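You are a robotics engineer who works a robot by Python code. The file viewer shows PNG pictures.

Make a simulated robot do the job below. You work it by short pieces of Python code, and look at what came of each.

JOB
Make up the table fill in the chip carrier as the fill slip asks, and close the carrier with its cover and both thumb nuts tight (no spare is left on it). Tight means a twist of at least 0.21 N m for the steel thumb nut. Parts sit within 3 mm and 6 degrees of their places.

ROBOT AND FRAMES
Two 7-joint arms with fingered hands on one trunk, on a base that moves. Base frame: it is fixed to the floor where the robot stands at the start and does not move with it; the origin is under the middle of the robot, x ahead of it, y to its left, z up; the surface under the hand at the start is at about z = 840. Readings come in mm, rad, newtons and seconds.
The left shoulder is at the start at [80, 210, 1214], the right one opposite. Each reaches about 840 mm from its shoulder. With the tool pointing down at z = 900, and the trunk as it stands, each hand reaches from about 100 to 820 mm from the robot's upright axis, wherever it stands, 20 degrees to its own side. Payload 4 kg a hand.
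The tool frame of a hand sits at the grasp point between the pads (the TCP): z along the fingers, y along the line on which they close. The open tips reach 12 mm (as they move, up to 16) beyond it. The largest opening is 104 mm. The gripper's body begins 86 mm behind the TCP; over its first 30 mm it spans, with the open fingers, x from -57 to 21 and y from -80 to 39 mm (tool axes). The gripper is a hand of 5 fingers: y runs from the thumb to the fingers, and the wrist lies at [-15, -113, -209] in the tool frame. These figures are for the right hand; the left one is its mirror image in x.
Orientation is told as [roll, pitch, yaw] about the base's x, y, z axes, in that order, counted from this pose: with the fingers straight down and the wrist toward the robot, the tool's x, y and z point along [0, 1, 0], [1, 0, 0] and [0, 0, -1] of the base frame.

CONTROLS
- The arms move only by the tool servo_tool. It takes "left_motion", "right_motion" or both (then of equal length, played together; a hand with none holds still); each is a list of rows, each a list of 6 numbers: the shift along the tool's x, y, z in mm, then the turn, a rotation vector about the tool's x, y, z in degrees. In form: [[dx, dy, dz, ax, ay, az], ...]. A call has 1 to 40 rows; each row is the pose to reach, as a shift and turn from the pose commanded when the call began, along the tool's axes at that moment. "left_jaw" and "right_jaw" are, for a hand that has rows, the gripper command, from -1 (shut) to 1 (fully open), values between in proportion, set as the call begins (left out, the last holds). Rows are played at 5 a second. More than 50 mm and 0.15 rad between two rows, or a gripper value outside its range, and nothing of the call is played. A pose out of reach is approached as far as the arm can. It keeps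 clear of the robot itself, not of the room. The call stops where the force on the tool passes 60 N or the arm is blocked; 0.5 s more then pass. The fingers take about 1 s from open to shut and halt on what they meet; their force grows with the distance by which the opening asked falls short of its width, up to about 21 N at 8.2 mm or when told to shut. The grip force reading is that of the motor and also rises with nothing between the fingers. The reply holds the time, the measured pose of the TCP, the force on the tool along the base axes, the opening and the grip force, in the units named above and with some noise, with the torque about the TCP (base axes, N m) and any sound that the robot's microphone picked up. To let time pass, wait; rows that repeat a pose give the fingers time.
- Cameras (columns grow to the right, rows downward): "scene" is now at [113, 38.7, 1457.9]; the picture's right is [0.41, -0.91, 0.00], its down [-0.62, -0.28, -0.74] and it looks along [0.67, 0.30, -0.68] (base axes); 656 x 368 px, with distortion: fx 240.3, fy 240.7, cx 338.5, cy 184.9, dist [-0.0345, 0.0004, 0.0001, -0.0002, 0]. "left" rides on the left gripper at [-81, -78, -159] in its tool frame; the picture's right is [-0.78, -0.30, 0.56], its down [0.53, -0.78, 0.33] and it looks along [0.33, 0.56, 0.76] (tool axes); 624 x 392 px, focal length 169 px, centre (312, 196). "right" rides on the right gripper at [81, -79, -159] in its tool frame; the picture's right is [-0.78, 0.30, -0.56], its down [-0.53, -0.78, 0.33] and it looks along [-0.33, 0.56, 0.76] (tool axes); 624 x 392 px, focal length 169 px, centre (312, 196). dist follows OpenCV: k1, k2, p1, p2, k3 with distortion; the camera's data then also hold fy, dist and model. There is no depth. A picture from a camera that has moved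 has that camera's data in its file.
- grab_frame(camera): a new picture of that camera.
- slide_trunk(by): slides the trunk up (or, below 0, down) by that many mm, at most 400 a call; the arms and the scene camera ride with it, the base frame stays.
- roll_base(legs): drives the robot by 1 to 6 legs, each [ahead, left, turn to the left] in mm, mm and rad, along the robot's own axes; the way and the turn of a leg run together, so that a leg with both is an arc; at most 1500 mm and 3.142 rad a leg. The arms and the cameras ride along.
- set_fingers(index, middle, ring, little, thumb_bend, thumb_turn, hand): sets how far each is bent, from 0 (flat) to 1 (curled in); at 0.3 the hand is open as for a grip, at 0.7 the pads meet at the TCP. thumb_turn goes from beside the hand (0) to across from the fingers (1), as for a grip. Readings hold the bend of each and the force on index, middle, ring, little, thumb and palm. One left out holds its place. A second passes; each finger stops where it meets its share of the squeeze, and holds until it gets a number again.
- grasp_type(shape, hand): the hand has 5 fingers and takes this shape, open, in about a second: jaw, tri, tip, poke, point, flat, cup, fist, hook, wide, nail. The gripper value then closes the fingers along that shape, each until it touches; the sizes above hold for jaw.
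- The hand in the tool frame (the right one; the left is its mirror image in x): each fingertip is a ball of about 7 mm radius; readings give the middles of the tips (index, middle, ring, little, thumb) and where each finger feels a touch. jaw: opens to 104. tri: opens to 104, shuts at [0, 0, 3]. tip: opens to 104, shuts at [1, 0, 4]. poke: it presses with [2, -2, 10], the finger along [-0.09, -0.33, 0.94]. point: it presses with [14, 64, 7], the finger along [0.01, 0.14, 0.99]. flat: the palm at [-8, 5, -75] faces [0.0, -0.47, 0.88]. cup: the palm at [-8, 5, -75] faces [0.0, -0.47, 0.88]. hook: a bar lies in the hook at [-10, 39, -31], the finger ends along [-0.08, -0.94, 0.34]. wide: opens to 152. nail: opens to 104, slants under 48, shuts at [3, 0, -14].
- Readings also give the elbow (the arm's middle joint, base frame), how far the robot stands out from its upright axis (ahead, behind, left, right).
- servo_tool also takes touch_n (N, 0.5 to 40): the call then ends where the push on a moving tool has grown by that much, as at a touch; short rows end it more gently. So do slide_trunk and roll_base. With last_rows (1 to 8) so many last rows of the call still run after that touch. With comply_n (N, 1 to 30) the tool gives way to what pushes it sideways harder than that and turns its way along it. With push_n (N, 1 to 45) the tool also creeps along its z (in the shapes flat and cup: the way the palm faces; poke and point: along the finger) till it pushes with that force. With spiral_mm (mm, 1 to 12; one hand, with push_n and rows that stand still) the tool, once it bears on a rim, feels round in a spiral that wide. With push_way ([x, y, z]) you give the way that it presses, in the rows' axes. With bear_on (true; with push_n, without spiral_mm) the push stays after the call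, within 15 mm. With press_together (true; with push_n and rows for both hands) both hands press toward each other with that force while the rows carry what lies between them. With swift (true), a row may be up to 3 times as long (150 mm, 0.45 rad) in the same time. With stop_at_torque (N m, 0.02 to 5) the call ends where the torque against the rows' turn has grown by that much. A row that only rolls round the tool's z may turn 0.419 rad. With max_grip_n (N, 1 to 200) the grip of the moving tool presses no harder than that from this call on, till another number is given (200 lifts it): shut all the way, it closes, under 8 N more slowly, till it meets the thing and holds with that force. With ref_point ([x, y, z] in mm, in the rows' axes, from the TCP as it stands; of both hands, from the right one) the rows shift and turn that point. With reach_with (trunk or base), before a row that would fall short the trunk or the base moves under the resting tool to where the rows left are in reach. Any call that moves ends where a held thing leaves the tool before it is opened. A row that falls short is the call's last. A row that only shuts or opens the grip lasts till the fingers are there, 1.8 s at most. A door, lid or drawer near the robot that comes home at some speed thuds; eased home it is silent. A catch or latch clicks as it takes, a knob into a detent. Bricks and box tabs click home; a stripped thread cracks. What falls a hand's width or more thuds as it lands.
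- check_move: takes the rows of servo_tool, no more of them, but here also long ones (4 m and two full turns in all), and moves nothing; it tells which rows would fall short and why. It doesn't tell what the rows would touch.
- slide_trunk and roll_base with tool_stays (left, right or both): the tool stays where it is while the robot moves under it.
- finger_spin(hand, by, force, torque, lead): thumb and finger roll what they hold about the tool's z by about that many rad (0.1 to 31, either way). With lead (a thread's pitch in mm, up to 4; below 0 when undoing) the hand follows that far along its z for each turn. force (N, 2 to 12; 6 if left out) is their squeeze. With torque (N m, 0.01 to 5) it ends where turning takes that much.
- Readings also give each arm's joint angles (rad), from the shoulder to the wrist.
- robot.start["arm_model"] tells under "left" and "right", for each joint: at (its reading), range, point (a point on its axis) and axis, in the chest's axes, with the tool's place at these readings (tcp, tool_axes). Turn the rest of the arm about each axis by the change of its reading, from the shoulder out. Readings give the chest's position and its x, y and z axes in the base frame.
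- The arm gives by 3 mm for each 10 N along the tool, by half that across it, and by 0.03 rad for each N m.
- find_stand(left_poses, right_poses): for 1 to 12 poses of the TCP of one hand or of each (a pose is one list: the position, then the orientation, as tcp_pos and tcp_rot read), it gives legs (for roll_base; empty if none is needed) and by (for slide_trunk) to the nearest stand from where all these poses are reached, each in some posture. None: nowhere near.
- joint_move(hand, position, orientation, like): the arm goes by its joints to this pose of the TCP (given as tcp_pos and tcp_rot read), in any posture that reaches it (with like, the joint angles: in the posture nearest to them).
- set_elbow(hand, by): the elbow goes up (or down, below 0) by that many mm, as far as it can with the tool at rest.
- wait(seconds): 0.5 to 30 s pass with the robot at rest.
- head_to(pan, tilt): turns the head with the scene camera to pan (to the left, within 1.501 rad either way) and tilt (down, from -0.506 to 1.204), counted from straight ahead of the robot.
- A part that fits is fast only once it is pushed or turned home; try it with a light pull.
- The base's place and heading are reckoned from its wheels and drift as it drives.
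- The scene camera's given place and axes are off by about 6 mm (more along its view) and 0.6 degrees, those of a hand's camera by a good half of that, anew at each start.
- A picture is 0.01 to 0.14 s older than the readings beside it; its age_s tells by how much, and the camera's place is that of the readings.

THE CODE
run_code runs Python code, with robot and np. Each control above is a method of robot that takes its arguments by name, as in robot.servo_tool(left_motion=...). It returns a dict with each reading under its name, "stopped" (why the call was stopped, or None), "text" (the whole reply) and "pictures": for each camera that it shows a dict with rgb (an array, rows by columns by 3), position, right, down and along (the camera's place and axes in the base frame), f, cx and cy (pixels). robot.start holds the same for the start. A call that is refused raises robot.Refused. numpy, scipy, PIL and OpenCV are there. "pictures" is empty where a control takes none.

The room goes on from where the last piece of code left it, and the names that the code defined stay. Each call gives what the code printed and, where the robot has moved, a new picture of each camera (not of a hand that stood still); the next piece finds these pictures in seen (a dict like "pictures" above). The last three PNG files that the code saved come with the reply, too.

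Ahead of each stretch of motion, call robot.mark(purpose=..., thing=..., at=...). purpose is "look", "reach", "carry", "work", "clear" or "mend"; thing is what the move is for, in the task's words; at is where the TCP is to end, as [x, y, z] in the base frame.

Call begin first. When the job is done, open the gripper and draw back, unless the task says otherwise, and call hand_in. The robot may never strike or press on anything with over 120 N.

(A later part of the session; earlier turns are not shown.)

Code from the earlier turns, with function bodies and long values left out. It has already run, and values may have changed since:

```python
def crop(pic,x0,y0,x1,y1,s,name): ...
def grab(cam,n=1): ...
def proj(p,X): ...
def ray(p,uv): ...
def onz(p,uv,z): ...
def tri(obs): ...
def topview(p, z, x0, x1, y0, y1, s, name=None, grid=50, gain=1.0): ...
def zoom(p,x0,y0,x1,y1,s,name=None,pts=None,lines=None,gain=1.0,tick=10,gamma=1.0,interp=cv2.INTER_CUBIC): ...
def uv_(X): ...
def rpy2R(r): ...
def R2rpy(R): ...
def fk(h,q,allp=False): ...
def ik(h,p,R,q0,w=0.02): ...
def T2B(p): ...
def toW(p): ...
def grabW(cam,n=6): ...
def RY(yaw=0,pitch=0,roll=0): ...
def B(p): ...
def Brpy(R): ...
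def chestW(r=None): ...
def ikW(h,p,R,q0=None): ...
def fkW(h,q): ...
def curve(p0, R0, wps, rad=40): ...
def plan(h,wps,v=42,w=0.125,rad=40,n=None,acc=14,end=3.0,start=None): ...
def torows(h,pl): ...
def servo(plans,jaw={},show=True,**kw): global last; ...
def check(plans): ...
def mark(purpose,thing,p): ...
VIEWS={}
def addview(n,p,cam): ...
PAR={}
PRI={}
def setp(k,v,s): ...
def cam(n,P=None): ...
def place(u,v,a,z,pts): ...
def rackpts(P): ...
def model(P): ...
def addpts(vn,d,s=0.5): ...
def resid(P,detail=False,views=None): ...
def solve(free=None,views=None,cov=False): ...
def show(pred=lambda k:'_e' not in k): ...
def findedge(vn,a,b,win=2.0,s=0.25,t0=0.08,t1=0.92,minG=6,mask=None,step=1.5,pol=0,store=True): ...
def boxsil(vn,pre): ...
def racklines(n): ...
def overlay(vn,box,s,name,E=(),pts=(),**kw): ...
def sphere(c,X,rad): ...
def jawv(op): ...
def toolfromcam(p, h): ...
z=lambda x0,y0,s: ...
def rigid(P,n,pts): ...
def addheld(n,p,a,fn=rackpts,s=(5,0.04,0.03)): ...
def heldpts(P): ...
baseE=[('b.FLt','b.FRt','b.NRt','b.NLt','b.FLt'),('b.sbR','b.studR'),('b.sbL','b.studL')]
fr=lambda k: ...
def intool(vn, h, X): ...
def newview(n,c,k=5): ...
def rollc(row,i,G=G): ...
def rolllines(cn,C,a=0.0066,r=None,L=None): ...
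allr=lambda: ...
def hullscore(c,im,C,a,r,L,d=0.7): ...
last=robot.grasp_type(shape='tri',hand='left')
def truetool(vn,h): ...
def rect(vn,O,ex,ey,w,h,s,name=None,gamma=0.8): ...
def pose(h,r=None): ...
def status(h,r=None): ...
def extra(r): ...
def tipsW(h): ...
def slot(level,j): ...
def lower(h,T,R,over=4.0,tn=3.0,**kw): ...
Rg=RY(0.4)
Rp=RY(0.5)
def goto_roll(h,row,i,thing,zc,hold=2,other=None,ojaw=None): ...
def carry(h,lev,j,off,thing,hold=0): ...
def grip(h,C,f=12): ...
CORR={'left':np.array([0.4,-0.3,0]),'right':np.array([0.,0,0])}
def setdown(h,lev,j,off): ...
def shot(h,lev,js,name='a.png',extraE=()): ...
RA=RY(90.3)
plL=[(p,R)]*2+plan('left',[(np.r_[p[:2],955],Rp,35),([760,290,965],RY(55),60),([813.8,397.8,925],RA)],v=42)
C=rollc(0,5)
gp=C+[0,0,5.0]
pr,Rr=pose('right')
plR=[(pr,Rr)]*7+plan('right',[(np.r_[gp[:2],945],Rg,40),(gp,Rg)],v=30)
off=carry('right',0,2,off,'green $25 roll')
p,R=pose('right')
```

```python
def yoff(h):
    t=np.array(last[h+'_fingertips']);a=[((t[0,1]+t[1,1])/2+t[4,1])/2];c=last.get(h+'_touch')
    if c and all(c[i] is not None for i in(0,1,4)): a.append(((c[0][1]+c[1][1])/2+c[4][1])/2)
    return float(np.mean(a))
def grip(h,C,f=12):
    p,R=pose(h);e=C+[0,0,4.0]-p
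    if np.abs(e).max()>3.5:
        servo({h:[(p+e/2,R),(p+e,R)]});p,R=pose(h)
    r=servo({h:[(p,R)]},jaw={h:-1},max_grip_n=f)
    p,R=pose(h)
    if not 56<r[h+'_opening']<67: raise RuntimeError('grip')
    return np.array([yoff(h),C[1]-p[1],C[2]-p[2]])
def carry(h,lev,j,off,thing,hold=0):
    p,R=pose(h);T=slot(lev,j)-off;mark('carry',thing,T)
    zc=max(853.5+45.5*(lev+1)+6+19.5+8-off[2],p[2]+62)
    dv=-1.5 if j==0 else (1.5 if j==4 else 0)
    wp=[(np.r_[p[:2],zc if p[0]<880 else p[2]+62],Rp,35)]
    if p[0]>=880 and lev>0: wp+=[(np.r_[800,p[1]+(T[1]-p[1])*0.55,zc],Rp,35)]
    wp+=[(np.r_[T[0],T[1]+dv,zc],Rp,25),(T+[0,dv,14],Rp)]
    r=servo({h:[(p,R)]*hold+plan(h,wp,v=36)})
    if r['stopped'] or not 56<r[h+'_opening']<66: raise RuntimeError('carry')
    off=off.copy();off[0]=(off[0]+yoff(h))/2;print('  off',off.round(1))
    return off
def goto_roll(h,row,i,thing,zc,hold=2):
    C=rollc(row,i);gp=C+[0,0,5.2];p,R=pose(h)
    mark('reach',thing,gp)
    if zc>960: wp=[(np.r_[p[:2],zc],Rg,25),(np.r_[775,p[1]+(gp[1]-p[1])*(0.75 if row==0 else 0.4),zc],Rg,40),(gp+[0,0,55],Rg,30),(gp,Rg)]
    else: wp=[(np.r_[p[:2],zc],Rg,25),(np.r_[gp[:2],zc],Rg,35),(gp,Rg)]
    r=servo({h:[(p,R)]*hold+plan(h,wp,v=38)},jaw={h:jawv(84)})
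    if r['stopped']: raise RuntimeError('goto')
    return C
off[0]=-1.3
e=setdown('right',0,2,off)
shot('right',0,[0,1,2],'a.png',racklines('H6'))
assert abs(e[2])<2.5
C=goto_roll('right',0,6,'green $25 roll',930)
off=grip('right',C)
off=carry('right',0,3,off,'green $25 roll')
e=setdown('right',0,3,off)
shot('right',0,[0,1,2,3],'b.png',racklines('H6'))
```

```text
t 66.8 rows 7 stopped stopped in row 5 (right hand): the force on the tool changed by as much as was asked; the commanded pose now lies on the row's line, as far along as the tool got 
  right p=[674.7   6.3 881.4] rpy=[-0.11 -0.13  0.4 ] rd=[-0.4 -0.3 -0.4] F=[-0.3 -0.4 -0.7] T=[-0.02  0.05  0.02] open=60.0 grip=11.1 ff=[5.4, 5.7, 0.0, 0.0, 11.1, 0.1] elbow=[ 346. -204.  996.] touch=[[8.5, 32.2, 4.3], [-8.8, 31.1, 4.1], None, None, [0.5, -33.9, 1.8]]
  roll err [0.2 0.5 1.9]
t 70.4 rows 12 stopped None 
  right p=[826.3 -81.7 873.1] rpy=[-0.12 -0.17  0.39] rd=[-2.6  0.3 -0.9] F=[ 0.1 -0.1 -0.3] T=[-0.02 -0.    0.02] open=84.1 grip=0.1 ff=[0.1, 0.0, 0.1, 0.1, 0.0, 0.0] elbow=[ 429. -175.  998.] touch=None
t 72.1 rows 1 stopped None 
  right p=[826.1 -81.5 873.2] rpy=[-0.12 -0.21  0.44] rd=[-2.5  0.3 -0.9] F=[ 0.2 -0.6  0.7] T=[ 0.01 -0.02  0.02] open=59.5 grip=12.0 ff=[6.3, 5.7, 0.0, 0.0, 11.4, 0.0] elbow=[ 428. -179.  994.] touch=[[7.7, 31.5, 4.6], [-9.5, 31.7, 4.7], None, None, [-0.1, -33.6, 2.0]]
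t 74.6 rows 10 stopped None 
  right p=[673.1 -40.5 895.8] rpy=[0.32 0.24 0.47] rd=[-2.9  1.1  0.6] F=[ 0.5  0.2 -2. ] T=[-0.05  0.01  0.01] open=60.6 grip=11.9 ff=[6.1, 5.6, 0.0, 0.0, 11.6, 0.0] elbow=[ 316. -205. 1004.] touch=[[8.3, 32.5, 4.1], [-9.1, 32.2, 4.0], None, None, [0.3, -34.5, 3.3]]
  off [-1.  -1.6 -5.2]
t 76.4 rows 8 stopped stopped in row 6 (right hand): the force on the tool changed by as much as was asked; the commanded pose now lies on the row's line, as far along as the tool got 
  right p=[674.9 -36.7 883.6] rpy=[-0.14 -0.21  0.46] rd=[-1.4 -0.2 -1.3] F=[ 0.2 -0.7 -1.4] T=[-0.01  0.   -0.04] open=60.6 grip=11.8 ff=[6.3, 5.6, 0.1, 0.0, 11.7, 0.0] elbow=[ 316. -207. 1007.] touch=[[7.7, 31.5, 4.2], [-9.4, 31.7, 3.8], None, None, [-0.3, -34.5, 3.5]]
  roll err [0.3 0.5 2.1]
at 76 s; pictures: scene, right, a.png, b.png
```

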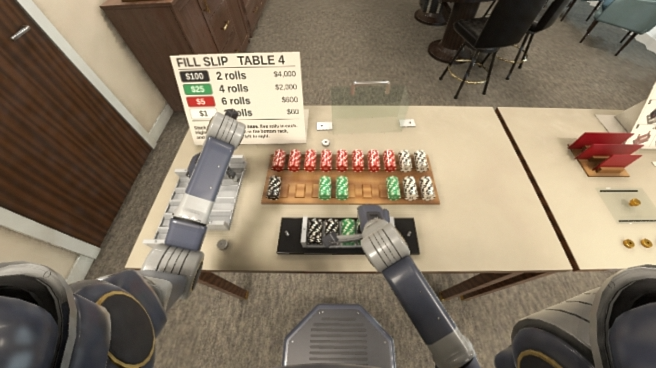

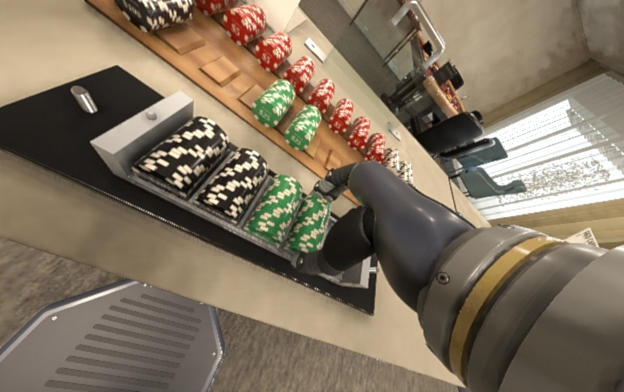

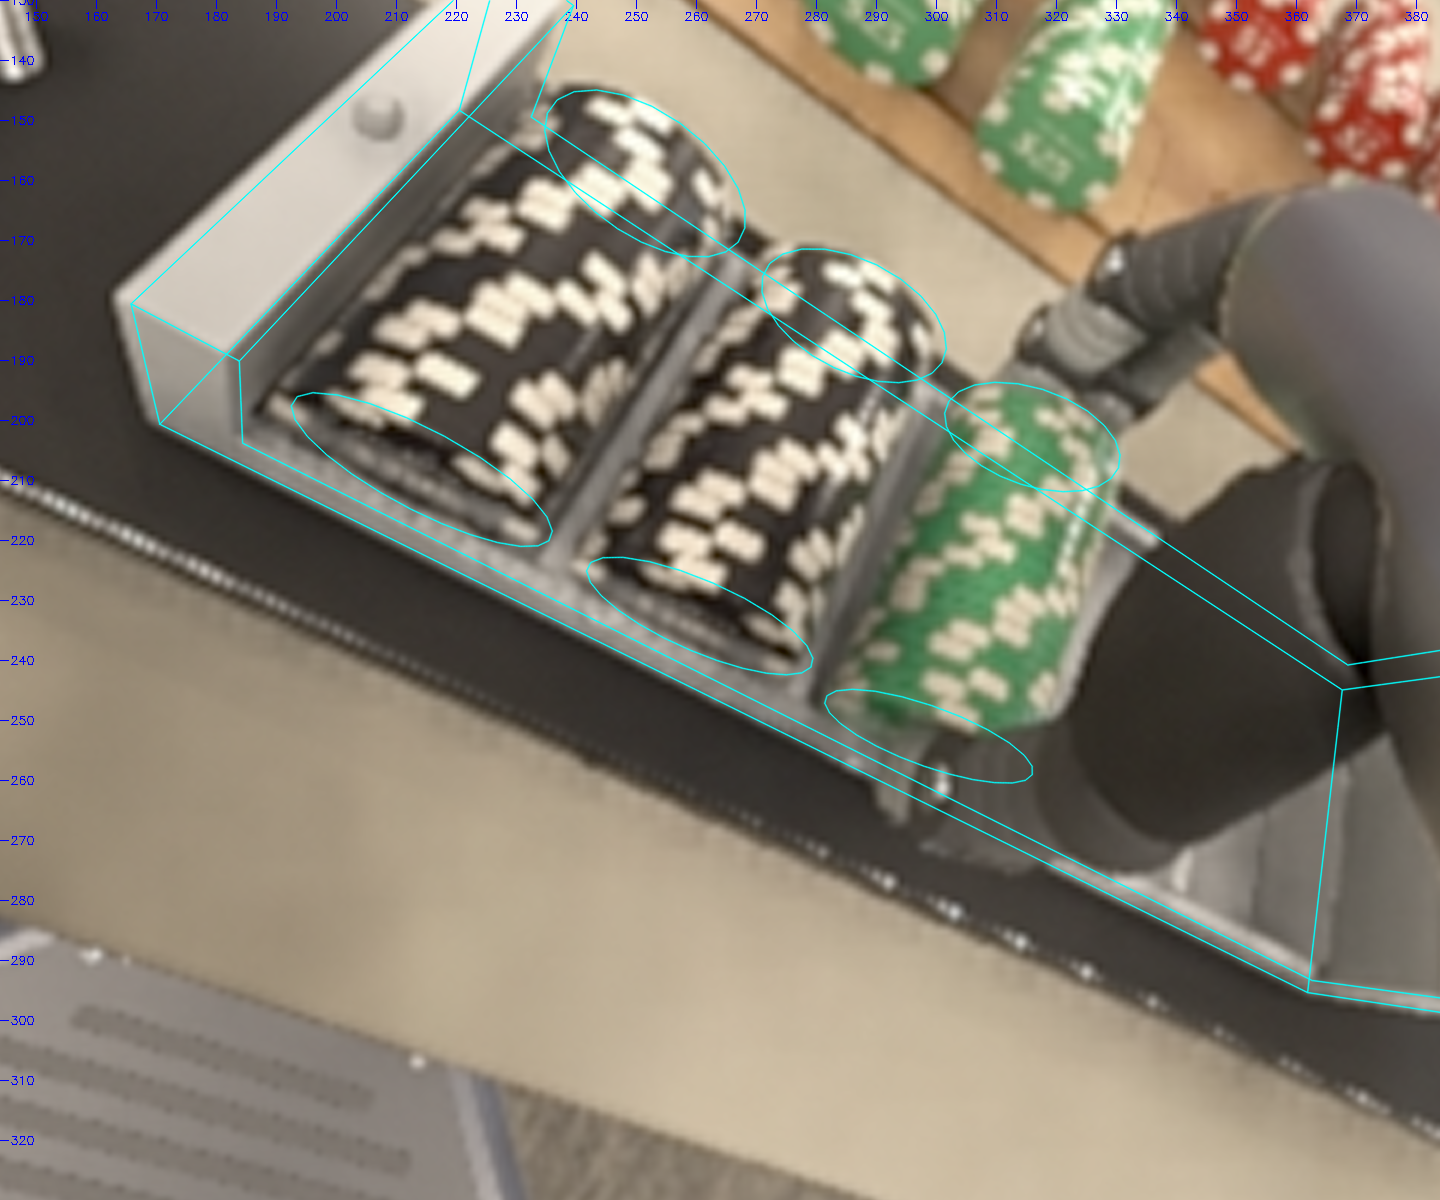

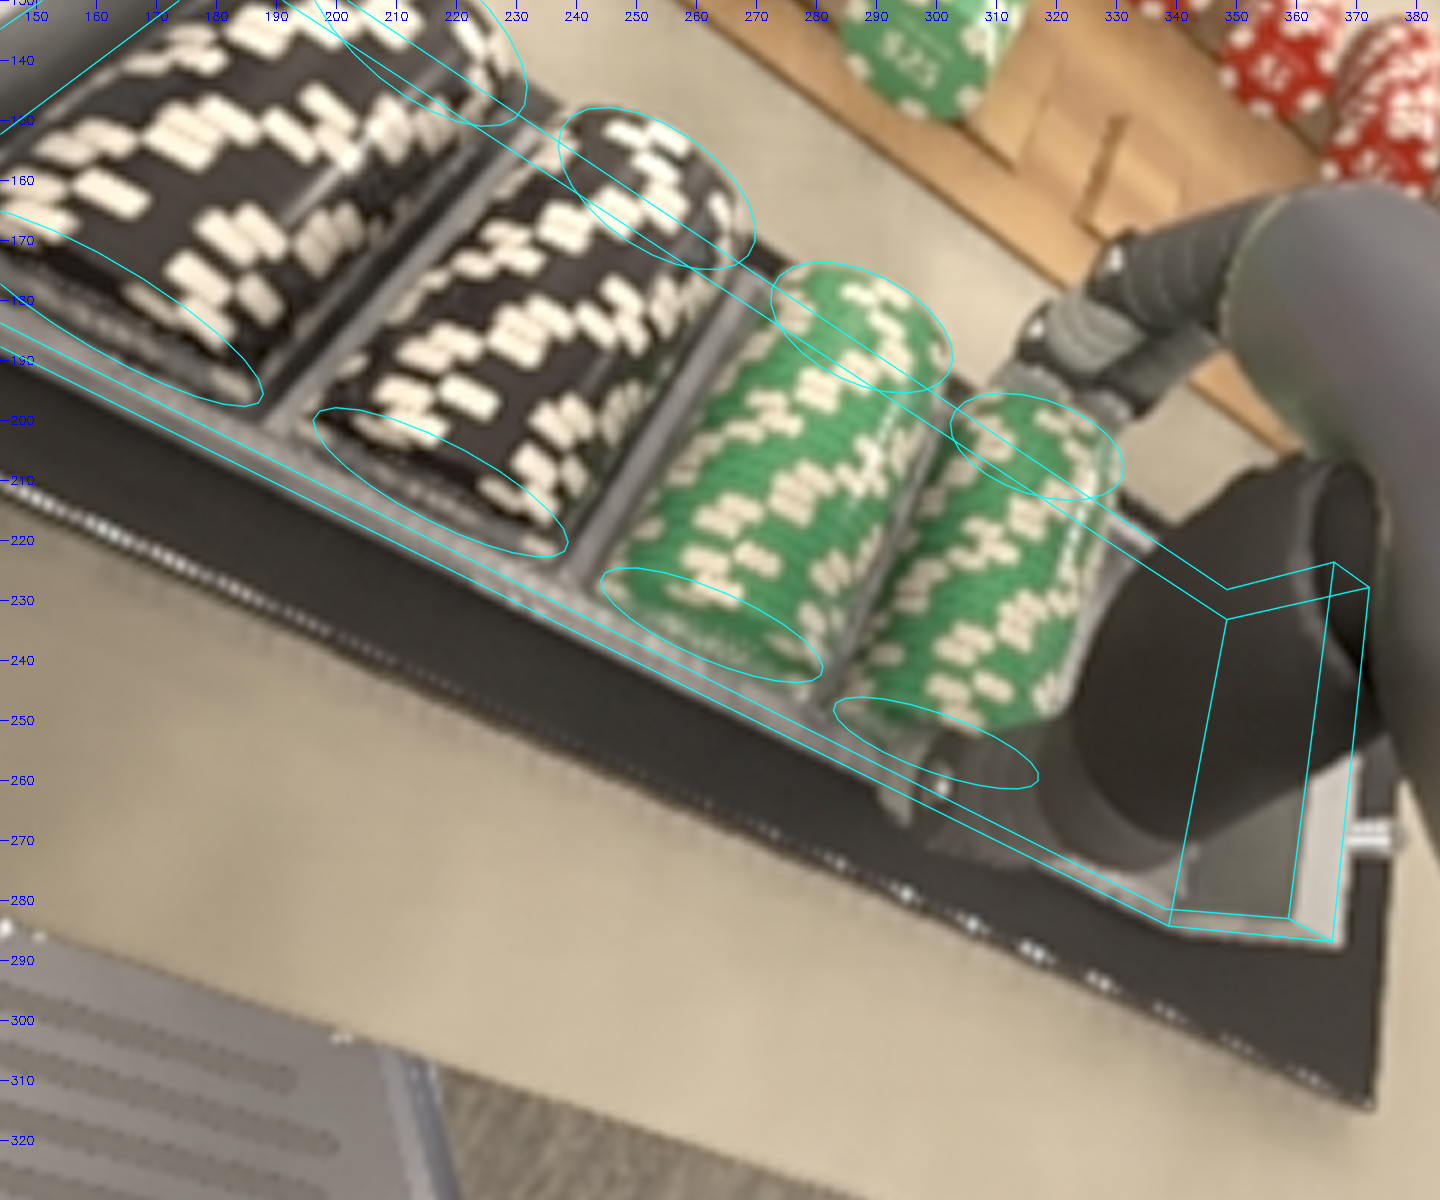

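```python
C=goto_roll('right',0,7,'green $25 roll',932)
off=grip('right',C)
off=carry('right',0,4,off,'green $25 roll')
e=setdown('right',0,4,off)
shot('right',0,[0,1,2,3,4],'b.png',racklines('H6'))
a=z(200,80,5)
addpts('L12',{'n1':a(291,1099),'B.pinR':a(623,288),'B.RNob':a(738,405),'A.pinR':a(1073,490)},0.6)
for a_,b_ in [('RNot','RFot'),('RNit','RFit'),('RNot','RNit'),('RFot','RFit')]: findedge('L12','A.'+a_,'A.'+b_,win=2.5,minG=4,t0=0.15,t1=0.85)
for a_,b_ in [('LNot','LFot'),('LNit','LFit')]: findedge('L12','A.'+a_,'A.'+b_,win=2,minG=4,t0=0.08,t1=0.38)
findedge('L12','A.LFis','A.RFis',win=2,minG=6,t0=0.4,t1=0.93);findedge('L12','A.LNis','A.RNis',win=1.5,minG=10,t0=0.55,t1=0.85)
for k in [k for k in VIEWS if k[0]=='T']:
    VIEWS.pop(k)
    for i in range(6): PAR.pop(f'{k}_e{i}');PRI.pop(f'{k}_e{i}')
solve();show(lambda k:k.startswith(('A_','B_','n1','zt','r_','left_m')));print(truetool('L12','left')[0]-toolfromcam(VIEWS['L12'],'left')[0])
overlay('L12',(240,110,470,320),6.5,'a.png',racklines('A')+racklines('B'),['A.pinR','B.pinR','n1'],gamma=0.8)
```

```text
t 80.1 rows 12 stopped None 
  right p=[ 826.7 -137.   870.3] rpy=[-0.13  0.07  0.61] rd=[-3.7  0.   0.6] F=[ 0.2 -0.5  0.4] T=[0.02 0.05 0.01] open=83.8 grip=0.0 ff=[0.0, 0.1, 0.0, 0.0, 0.0, 0.1] elbow=[ 422. -180.  996.] touch=None
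t 81.8 rows 1 stopped None 
  right p=[ 826.9 -136.6  870.5] rpy=[-0.13  0.02  0.61] rd=[-3.6 -0.   0.7] F=[ 1.  -0.5 -0.1] T=[ 0.03 -0.02 -0.01] open=61.2 grip=12.2 ff=[6.2, 5.1, 0.0, 0.0, 10.6, 0.0] elbow=[ 422. -180.  996.] touch=[[8.7, 32.2, 3.8], [-9.8, 32.8, 3.9], None, None, [0.2, -34.1, 3.5]]
t 84.3 rows 10 stopped None 
  right p=[673.8 -83.7 894.6] rpy=[0.39 0.16 0.53] rd=[-2.2  1.8  0.3] F=[ 0.2  0.3 -1.9] T=[-0.03 -0.02  0.01] open=59.5 grip=11.7 ff=[6.2, 5.2, 0.0, 0.0, 11.4, 0.1] elbow=[ 287. -202. 1012.] touch=[[8.5, 31.8, 4.8], [-8.7, 32.7, 4.1], None, None, [0.4, -33.8, 2.9]]
  off [-1.2 -0.5 -2.5]
t 86.1 rows 7 stopped stopped in row 6 (right hand): the force on the tool changed by as much as was asked; the commanded pose now lies on the row's line, as far along as the tool got 
  right p=[675.8 -84.1 881.3] rpy=[-0.26 -0.17  0.44] rd=[-1.   1.7 -0.8] F=[ 0.8 -1.3 -1. ] T=[-0.   -0.02 -0.04] open=59.1 grip=12.0 ff=[6.4, 5.2, 0.0, 0.0, 11.6, 0.1] elbow=[ 288. -205. 1014.] touch=[[9.4, 32.3, 4.0], [-9.0, 31.9, 4.3], None, None, [-0.3, -34.3, 3.1]]
  roll err [0.6 0.3 2.5]
left_m0=5.66(0.54)  left_m1=-0.20(0.52)  left_m2=2.61(0.67)  left_m3=-0.09(0.09)  left_m4=-0.26(0.07)  left_m5=0.18(0.06)  zt=842.31(0.75)  r_l=127.15(0.15)  r_w=37.69(0.05)  r_t=12.14(0.05)  r_h=44.94(0.21)  r_s=11.70(0.30)  A_u=812.30(0.67)  A_v=398.84(0.66)  A_a=90.23(0.18)  B_u=752.74(0.94)  B_v=538.04(1.12)  B_a=90.55(0.46)  n1_u=640.27(0.77)  n1_v=366.43(0.80)
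[0.58 0.29 0.78]
at 86 s; pictures: scene, right, b.png, a.png
```

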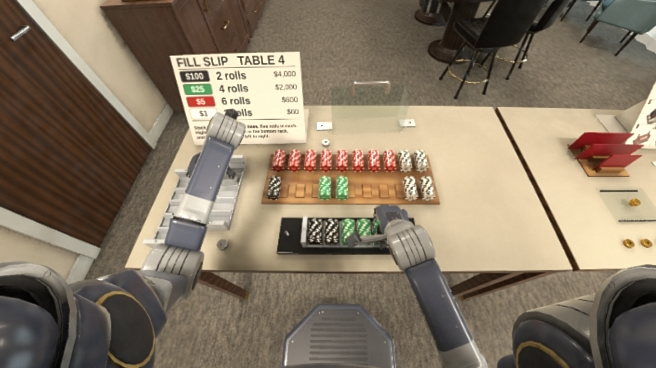

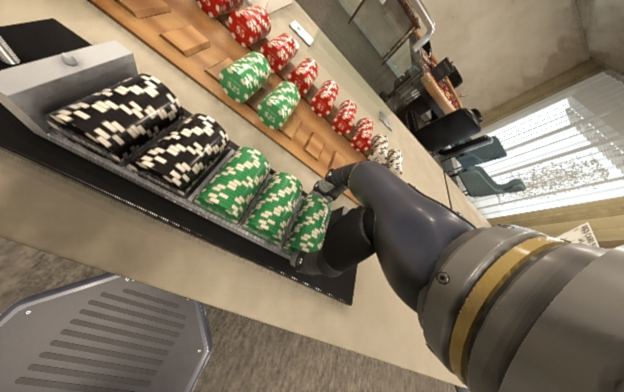

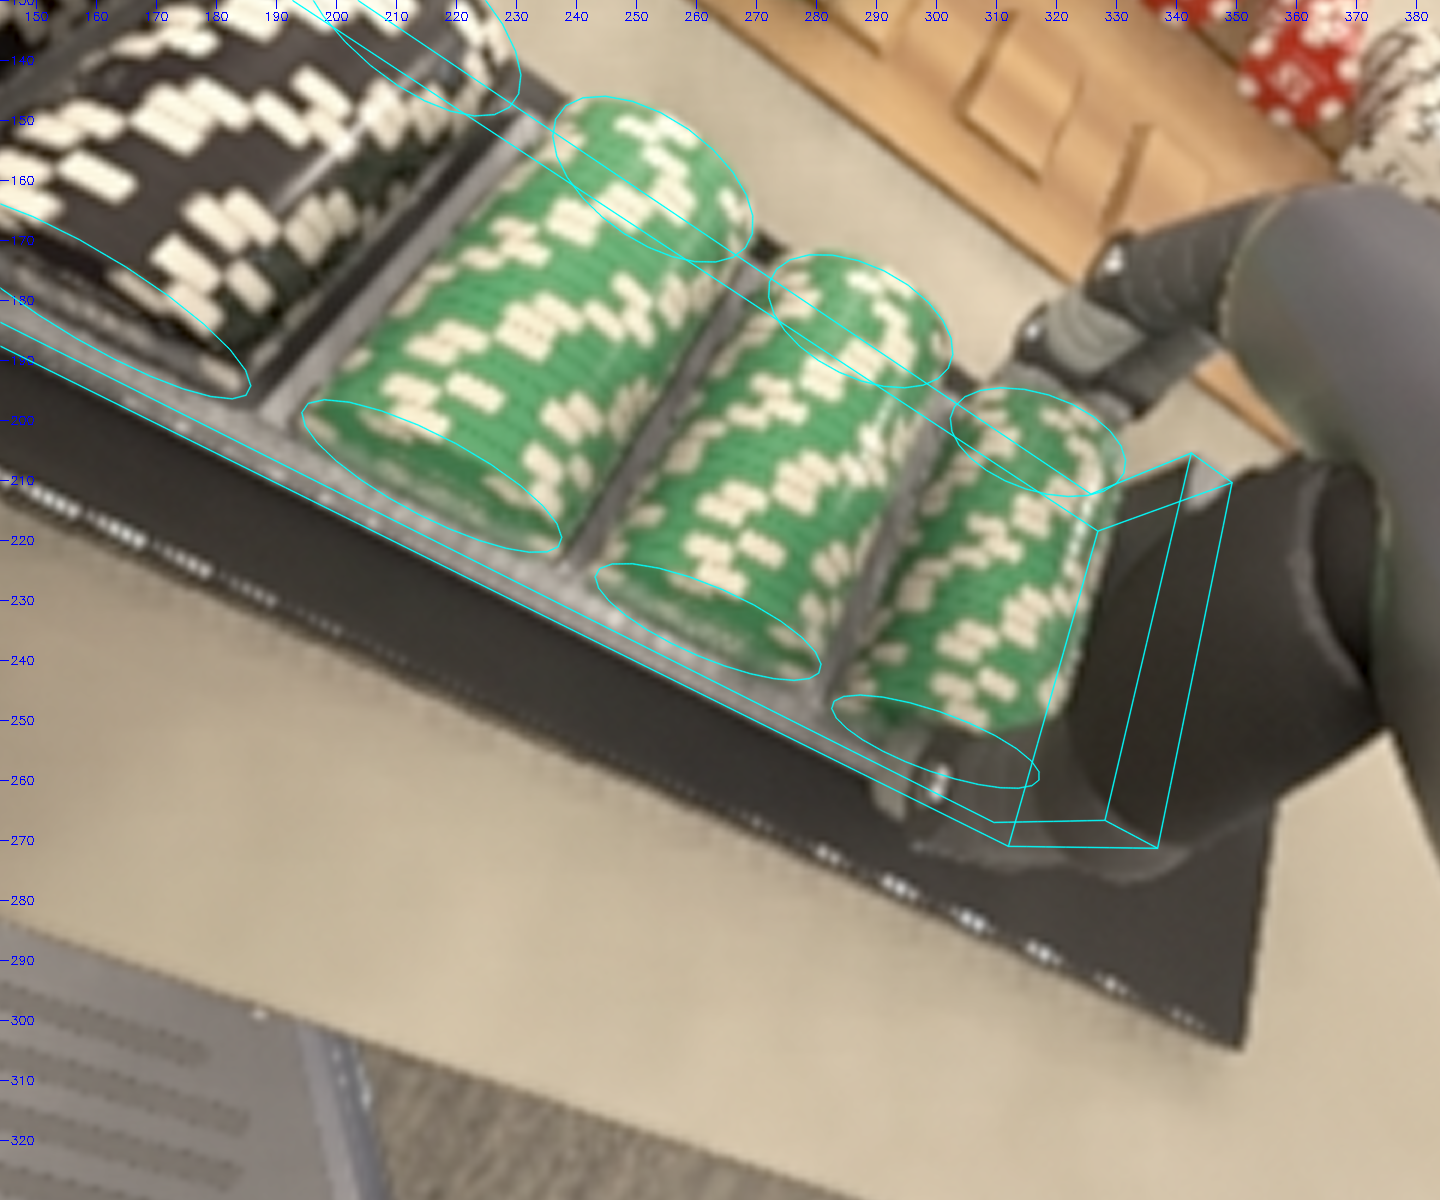

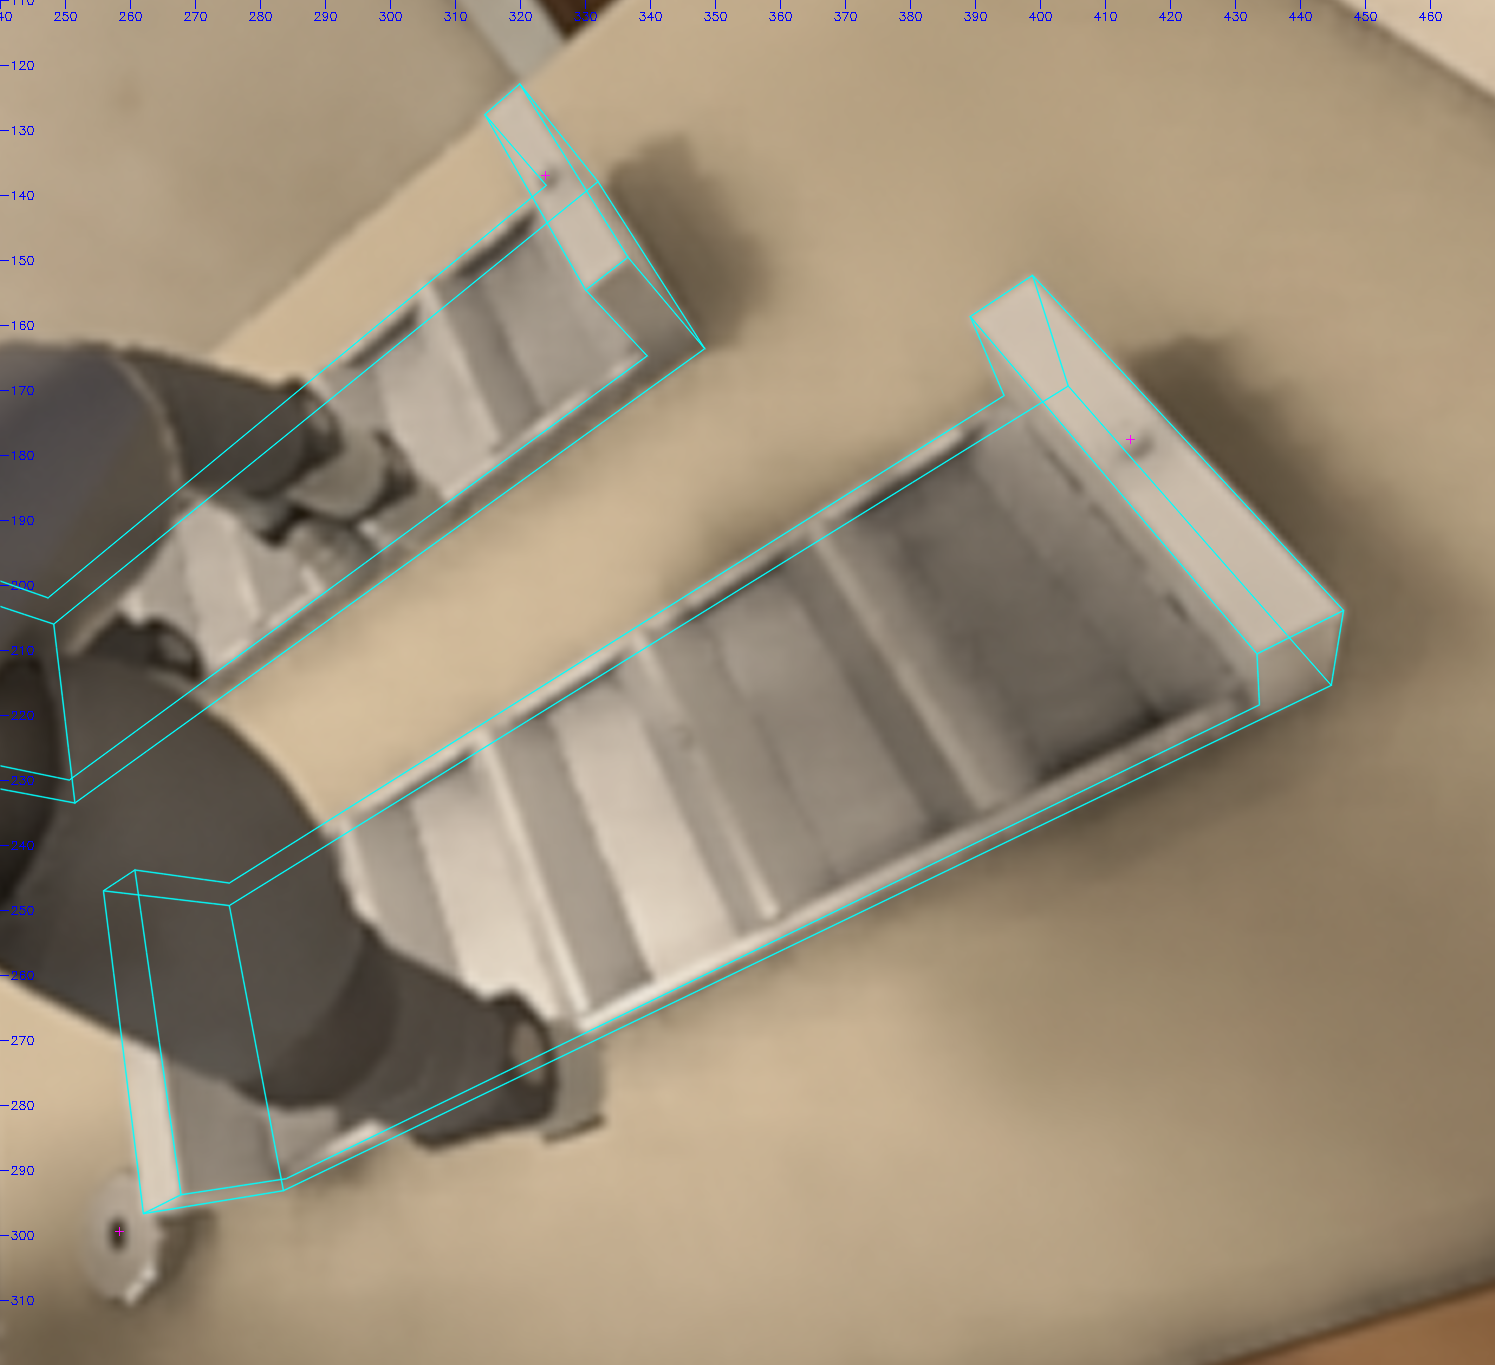

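```python
RA=RY(90.2);gA=np.array([811.9,398.6,853.0])
mark('reach','second chip rack',gA)
p,R=pose('right')
plR=[(p,R)]*2+plan('right',[(np.r_[p[:2],945],Rg,25),([745,-280,945],Rg)],v=36)
plL=plan('left',[(gA+[0,0,35],RA,15),(gA+[0,0,6],RA)],v=12,acc=5,n=len(plR)-3)
r=servo({'right':plR,'left':[pose('left')]*3+plL},jaw={'right':jawv(84),'left':jawv(86)})
print(r['left_fingertips'])
newview('R14','right');newview('L14','left');newview('S14','scene')
overlay('R14',(0,40,260,300),5.5,'a.png',[l for j in range(5) for l in rolllines(None,slot(0,j),0.009)]+racklines('H6')+baseE,['H6.pinR'],gamma=0.8)
overlay('L14',(220,90,480,320),6,'b.png',racklines('A')+[sphere(cam('L14'),X,6.3) for X in tipsW('left')[[0,1,4]]],['A.pinR'],gamma=0.8)
```

```text
t 89.8 rows 12 stopped None 
  right p=[ 743.7 -278.9  942.8] rpy=[0.36 0.27 0.48] rd=[-0.3  0.8 -0.3] F=[-0.5 -0.7 -0.2] T=[-0.   -0.01  0.  ] open=83.4 grip=0.1 ff=[0.0, 0.1, 0.0, 0.1, 0.0, 0.0] elbow=[ 398. -173.  996.] touch=None
  left p=[813.1 398.9 859.3] rpy=[-0.01  0.01 90.11] rd=[-0.3 -1.1 -1.2] F=[-0.1 -0.3  1.2] T=[ 0.02  0.   -0.01] open=85.9 grip=0.1 ff=[0.0, 0.1, 0.1, 0.1, 0.0, 0.0] elbow=[ 500.  334. 1031.] touch=None
[[-9.3, 49.6, 3.6], [9.1, 49.8, 3.8], [25.1, -7.3, -55.4], [37.0, -8.5, -61.8], [0.3, -51.1, 3.4]]
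at 90 s; pictures: scene, right, left, a.png, b.png
```

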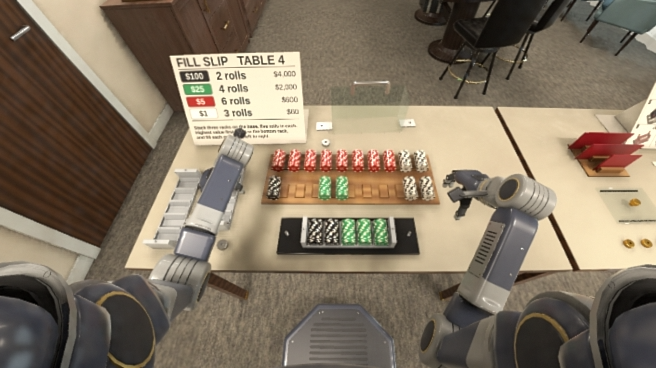

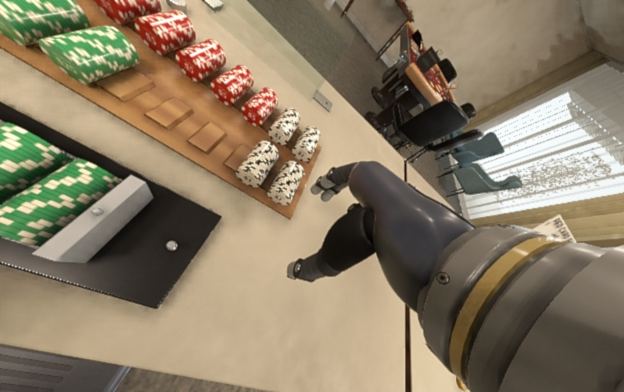

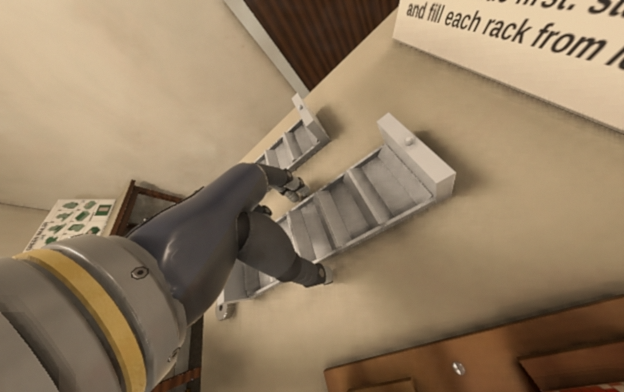

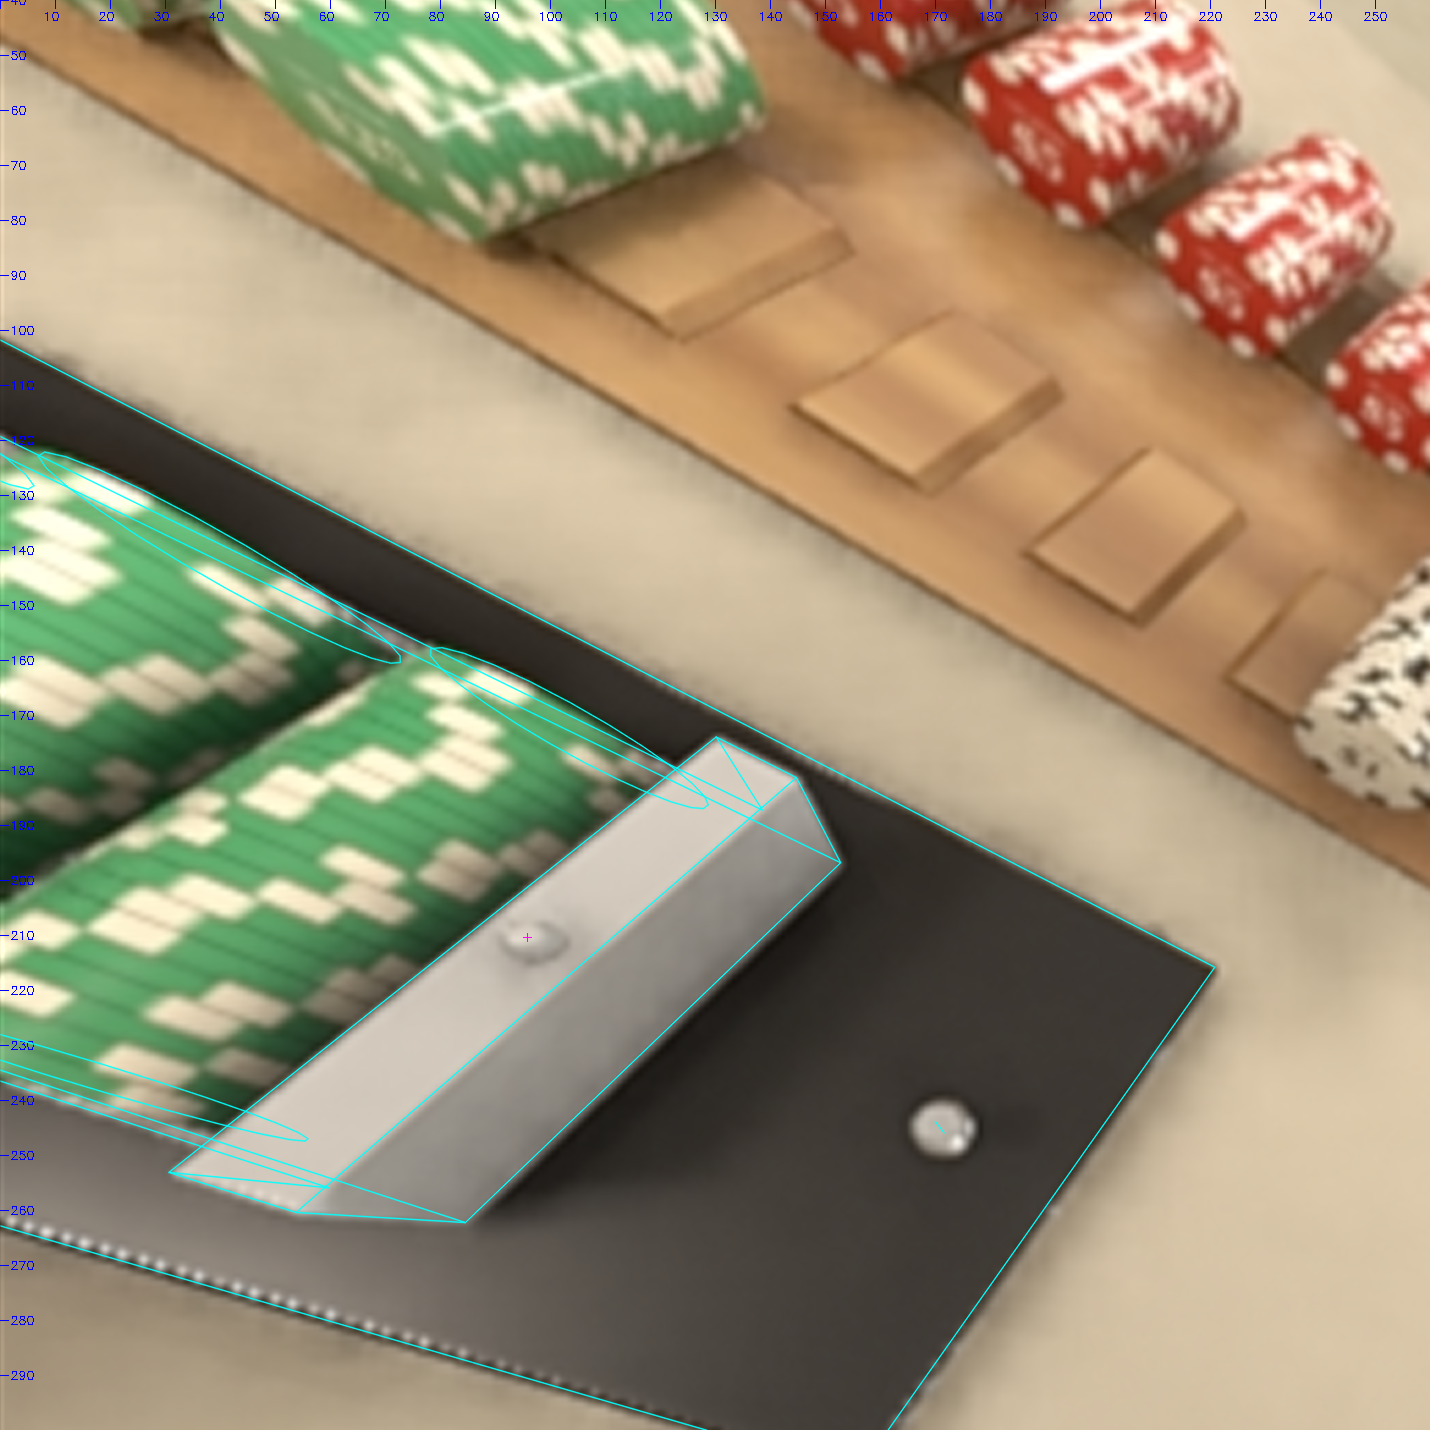

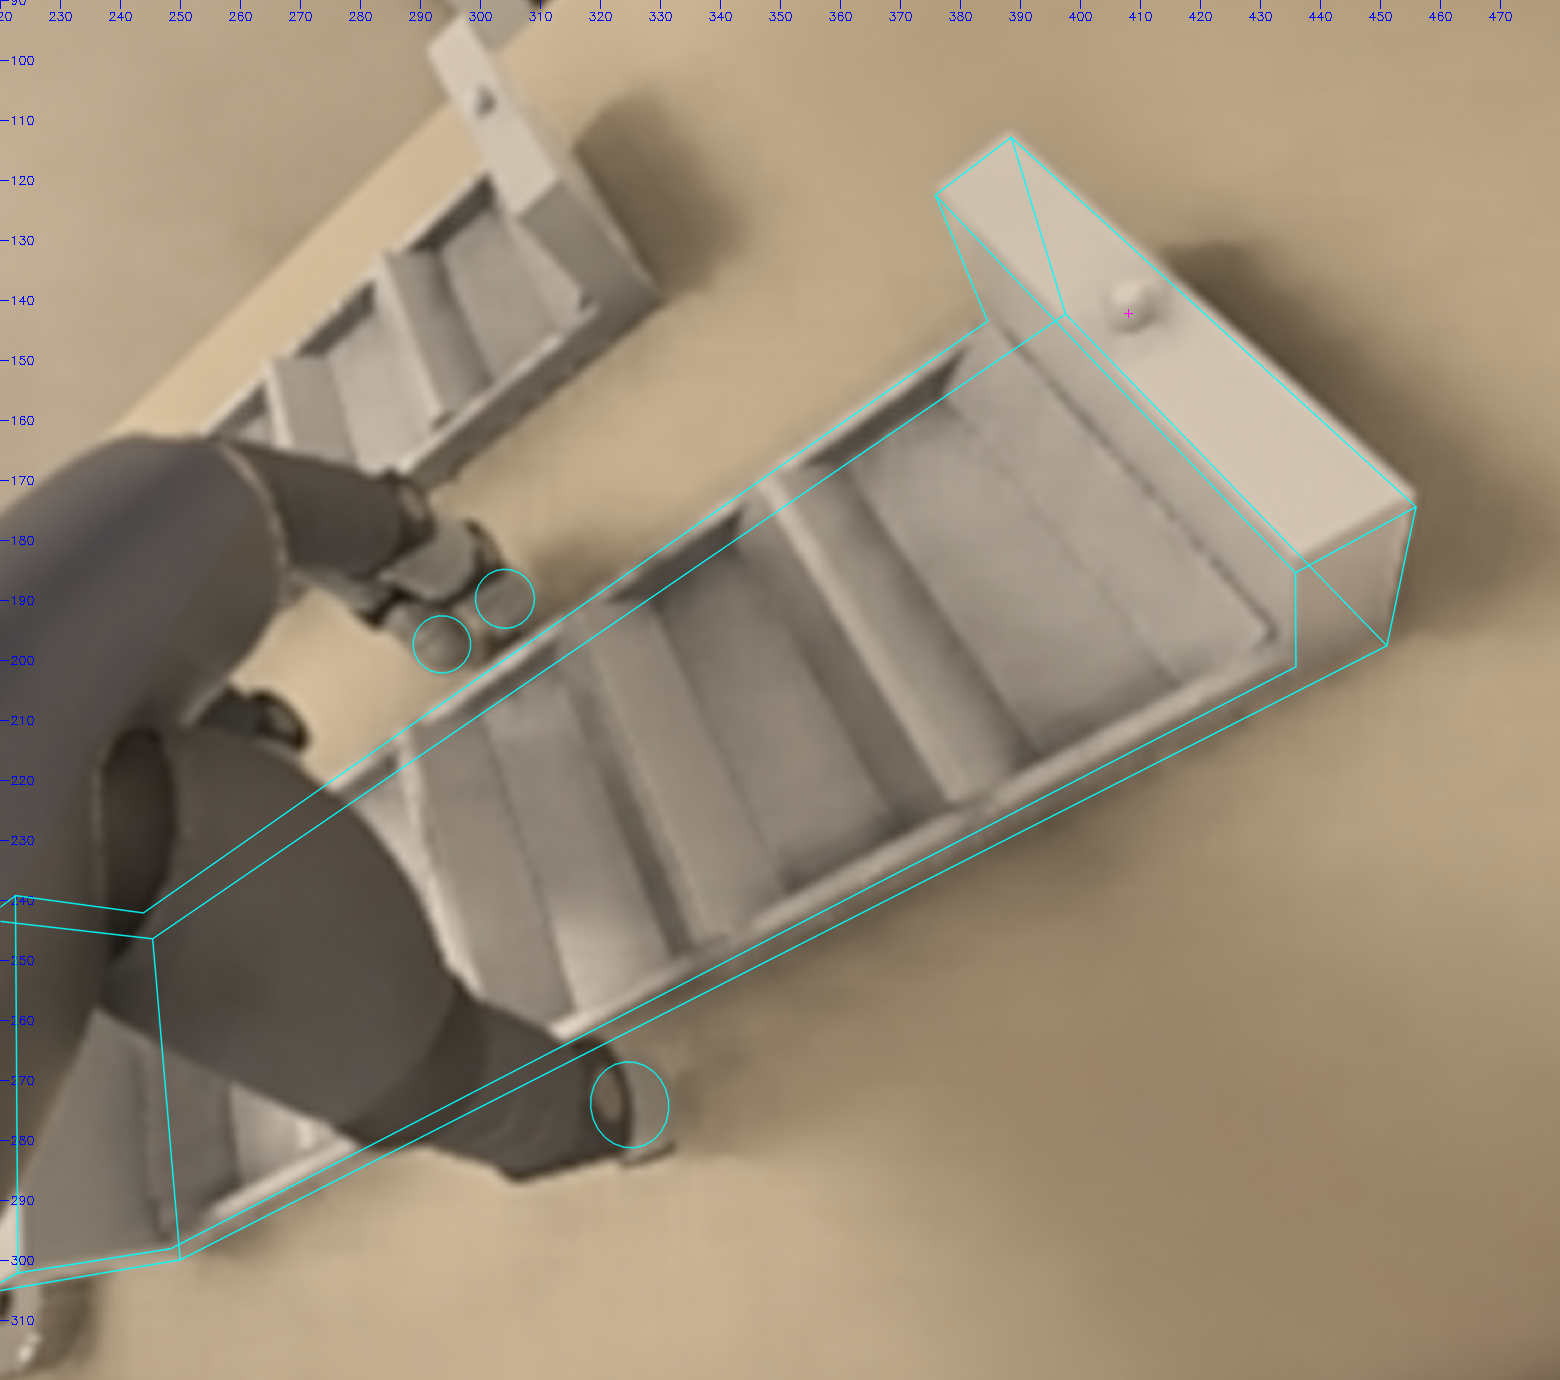

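```python
p,R=pose('left');tp=np.array([812.6,399.6,854.0])
r=servo({'left':[((p+tp)/2,RA),(tp,RA),(tp,RA),(tp,RA)]},push_n=3.0)
print(r['left_fingertips'])
p,R=pose('left')
r=servo({'left':[(p,R)]*2},jaw={'left':-1},max_grip_n=10,push_n=3.0)
print(r['left_fingertips'])
newview('L15','left')
overlay('L15',(220,90,480,320),6,'b.png',racklines('A')+[sphere(cam('L15'),X,6.3) for X in tipsW('left')[[0,1,4]]],['A.pinR'],gamma=0.8)
```

```text
t 90.8 rows 4 stopped None 
  left p=[812.6 397.9 852.9] rpy=[-0.08 -0.27 89.98] rd=[ 0.1  0.  -1.7] F=[-0.  -0.6  4.6] T=[ 0.18 -0.    0.05] open=85.8 grip=0.1 ff=[0.0, 3.4, 0.0, 0.0, 0.0, 0.0] elbow=[ 501.  335. 1028.] touch=[None, [11.1, 51.8, 11.0], None, None, None]
[[-9.3, 49.6, 3.6], [9.1, 49.8, 3.8], [25.1, -7.3, -55.4], [37.0, -8.5, -61.8], [0.3, -51.1, 3.4]]
t 92.2 rows 2 stopped None 
  left p=[811.6 400.3 851.4] rpy=[-0.1  -0.32 90.06] rd=[ 0.9 -0.4 -1.1] F=[0.3 0.4 3. ] T=[ 0.16  0.04 -0.04] open=72.0 grip=9.7 ff=[0.7, 4.0, 0.1, 0.0, 2.0, 0.0] elbow=[ 502.  332. 1033.] touch=[[-9.5, 37.8, 4.2], [11.2, 43.2, 9.5], None, None, [0.3, -36.7, 3.4]]
[[-8.0, 43.9, 3.9], [8.2, 44.1, 3.9], [24.8, -6.8, -55.7], [36.0, -7.8, -62.0], [0.7, -44.4, 3.5]]
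at 92 s; pictures: scene, left, b.png
```

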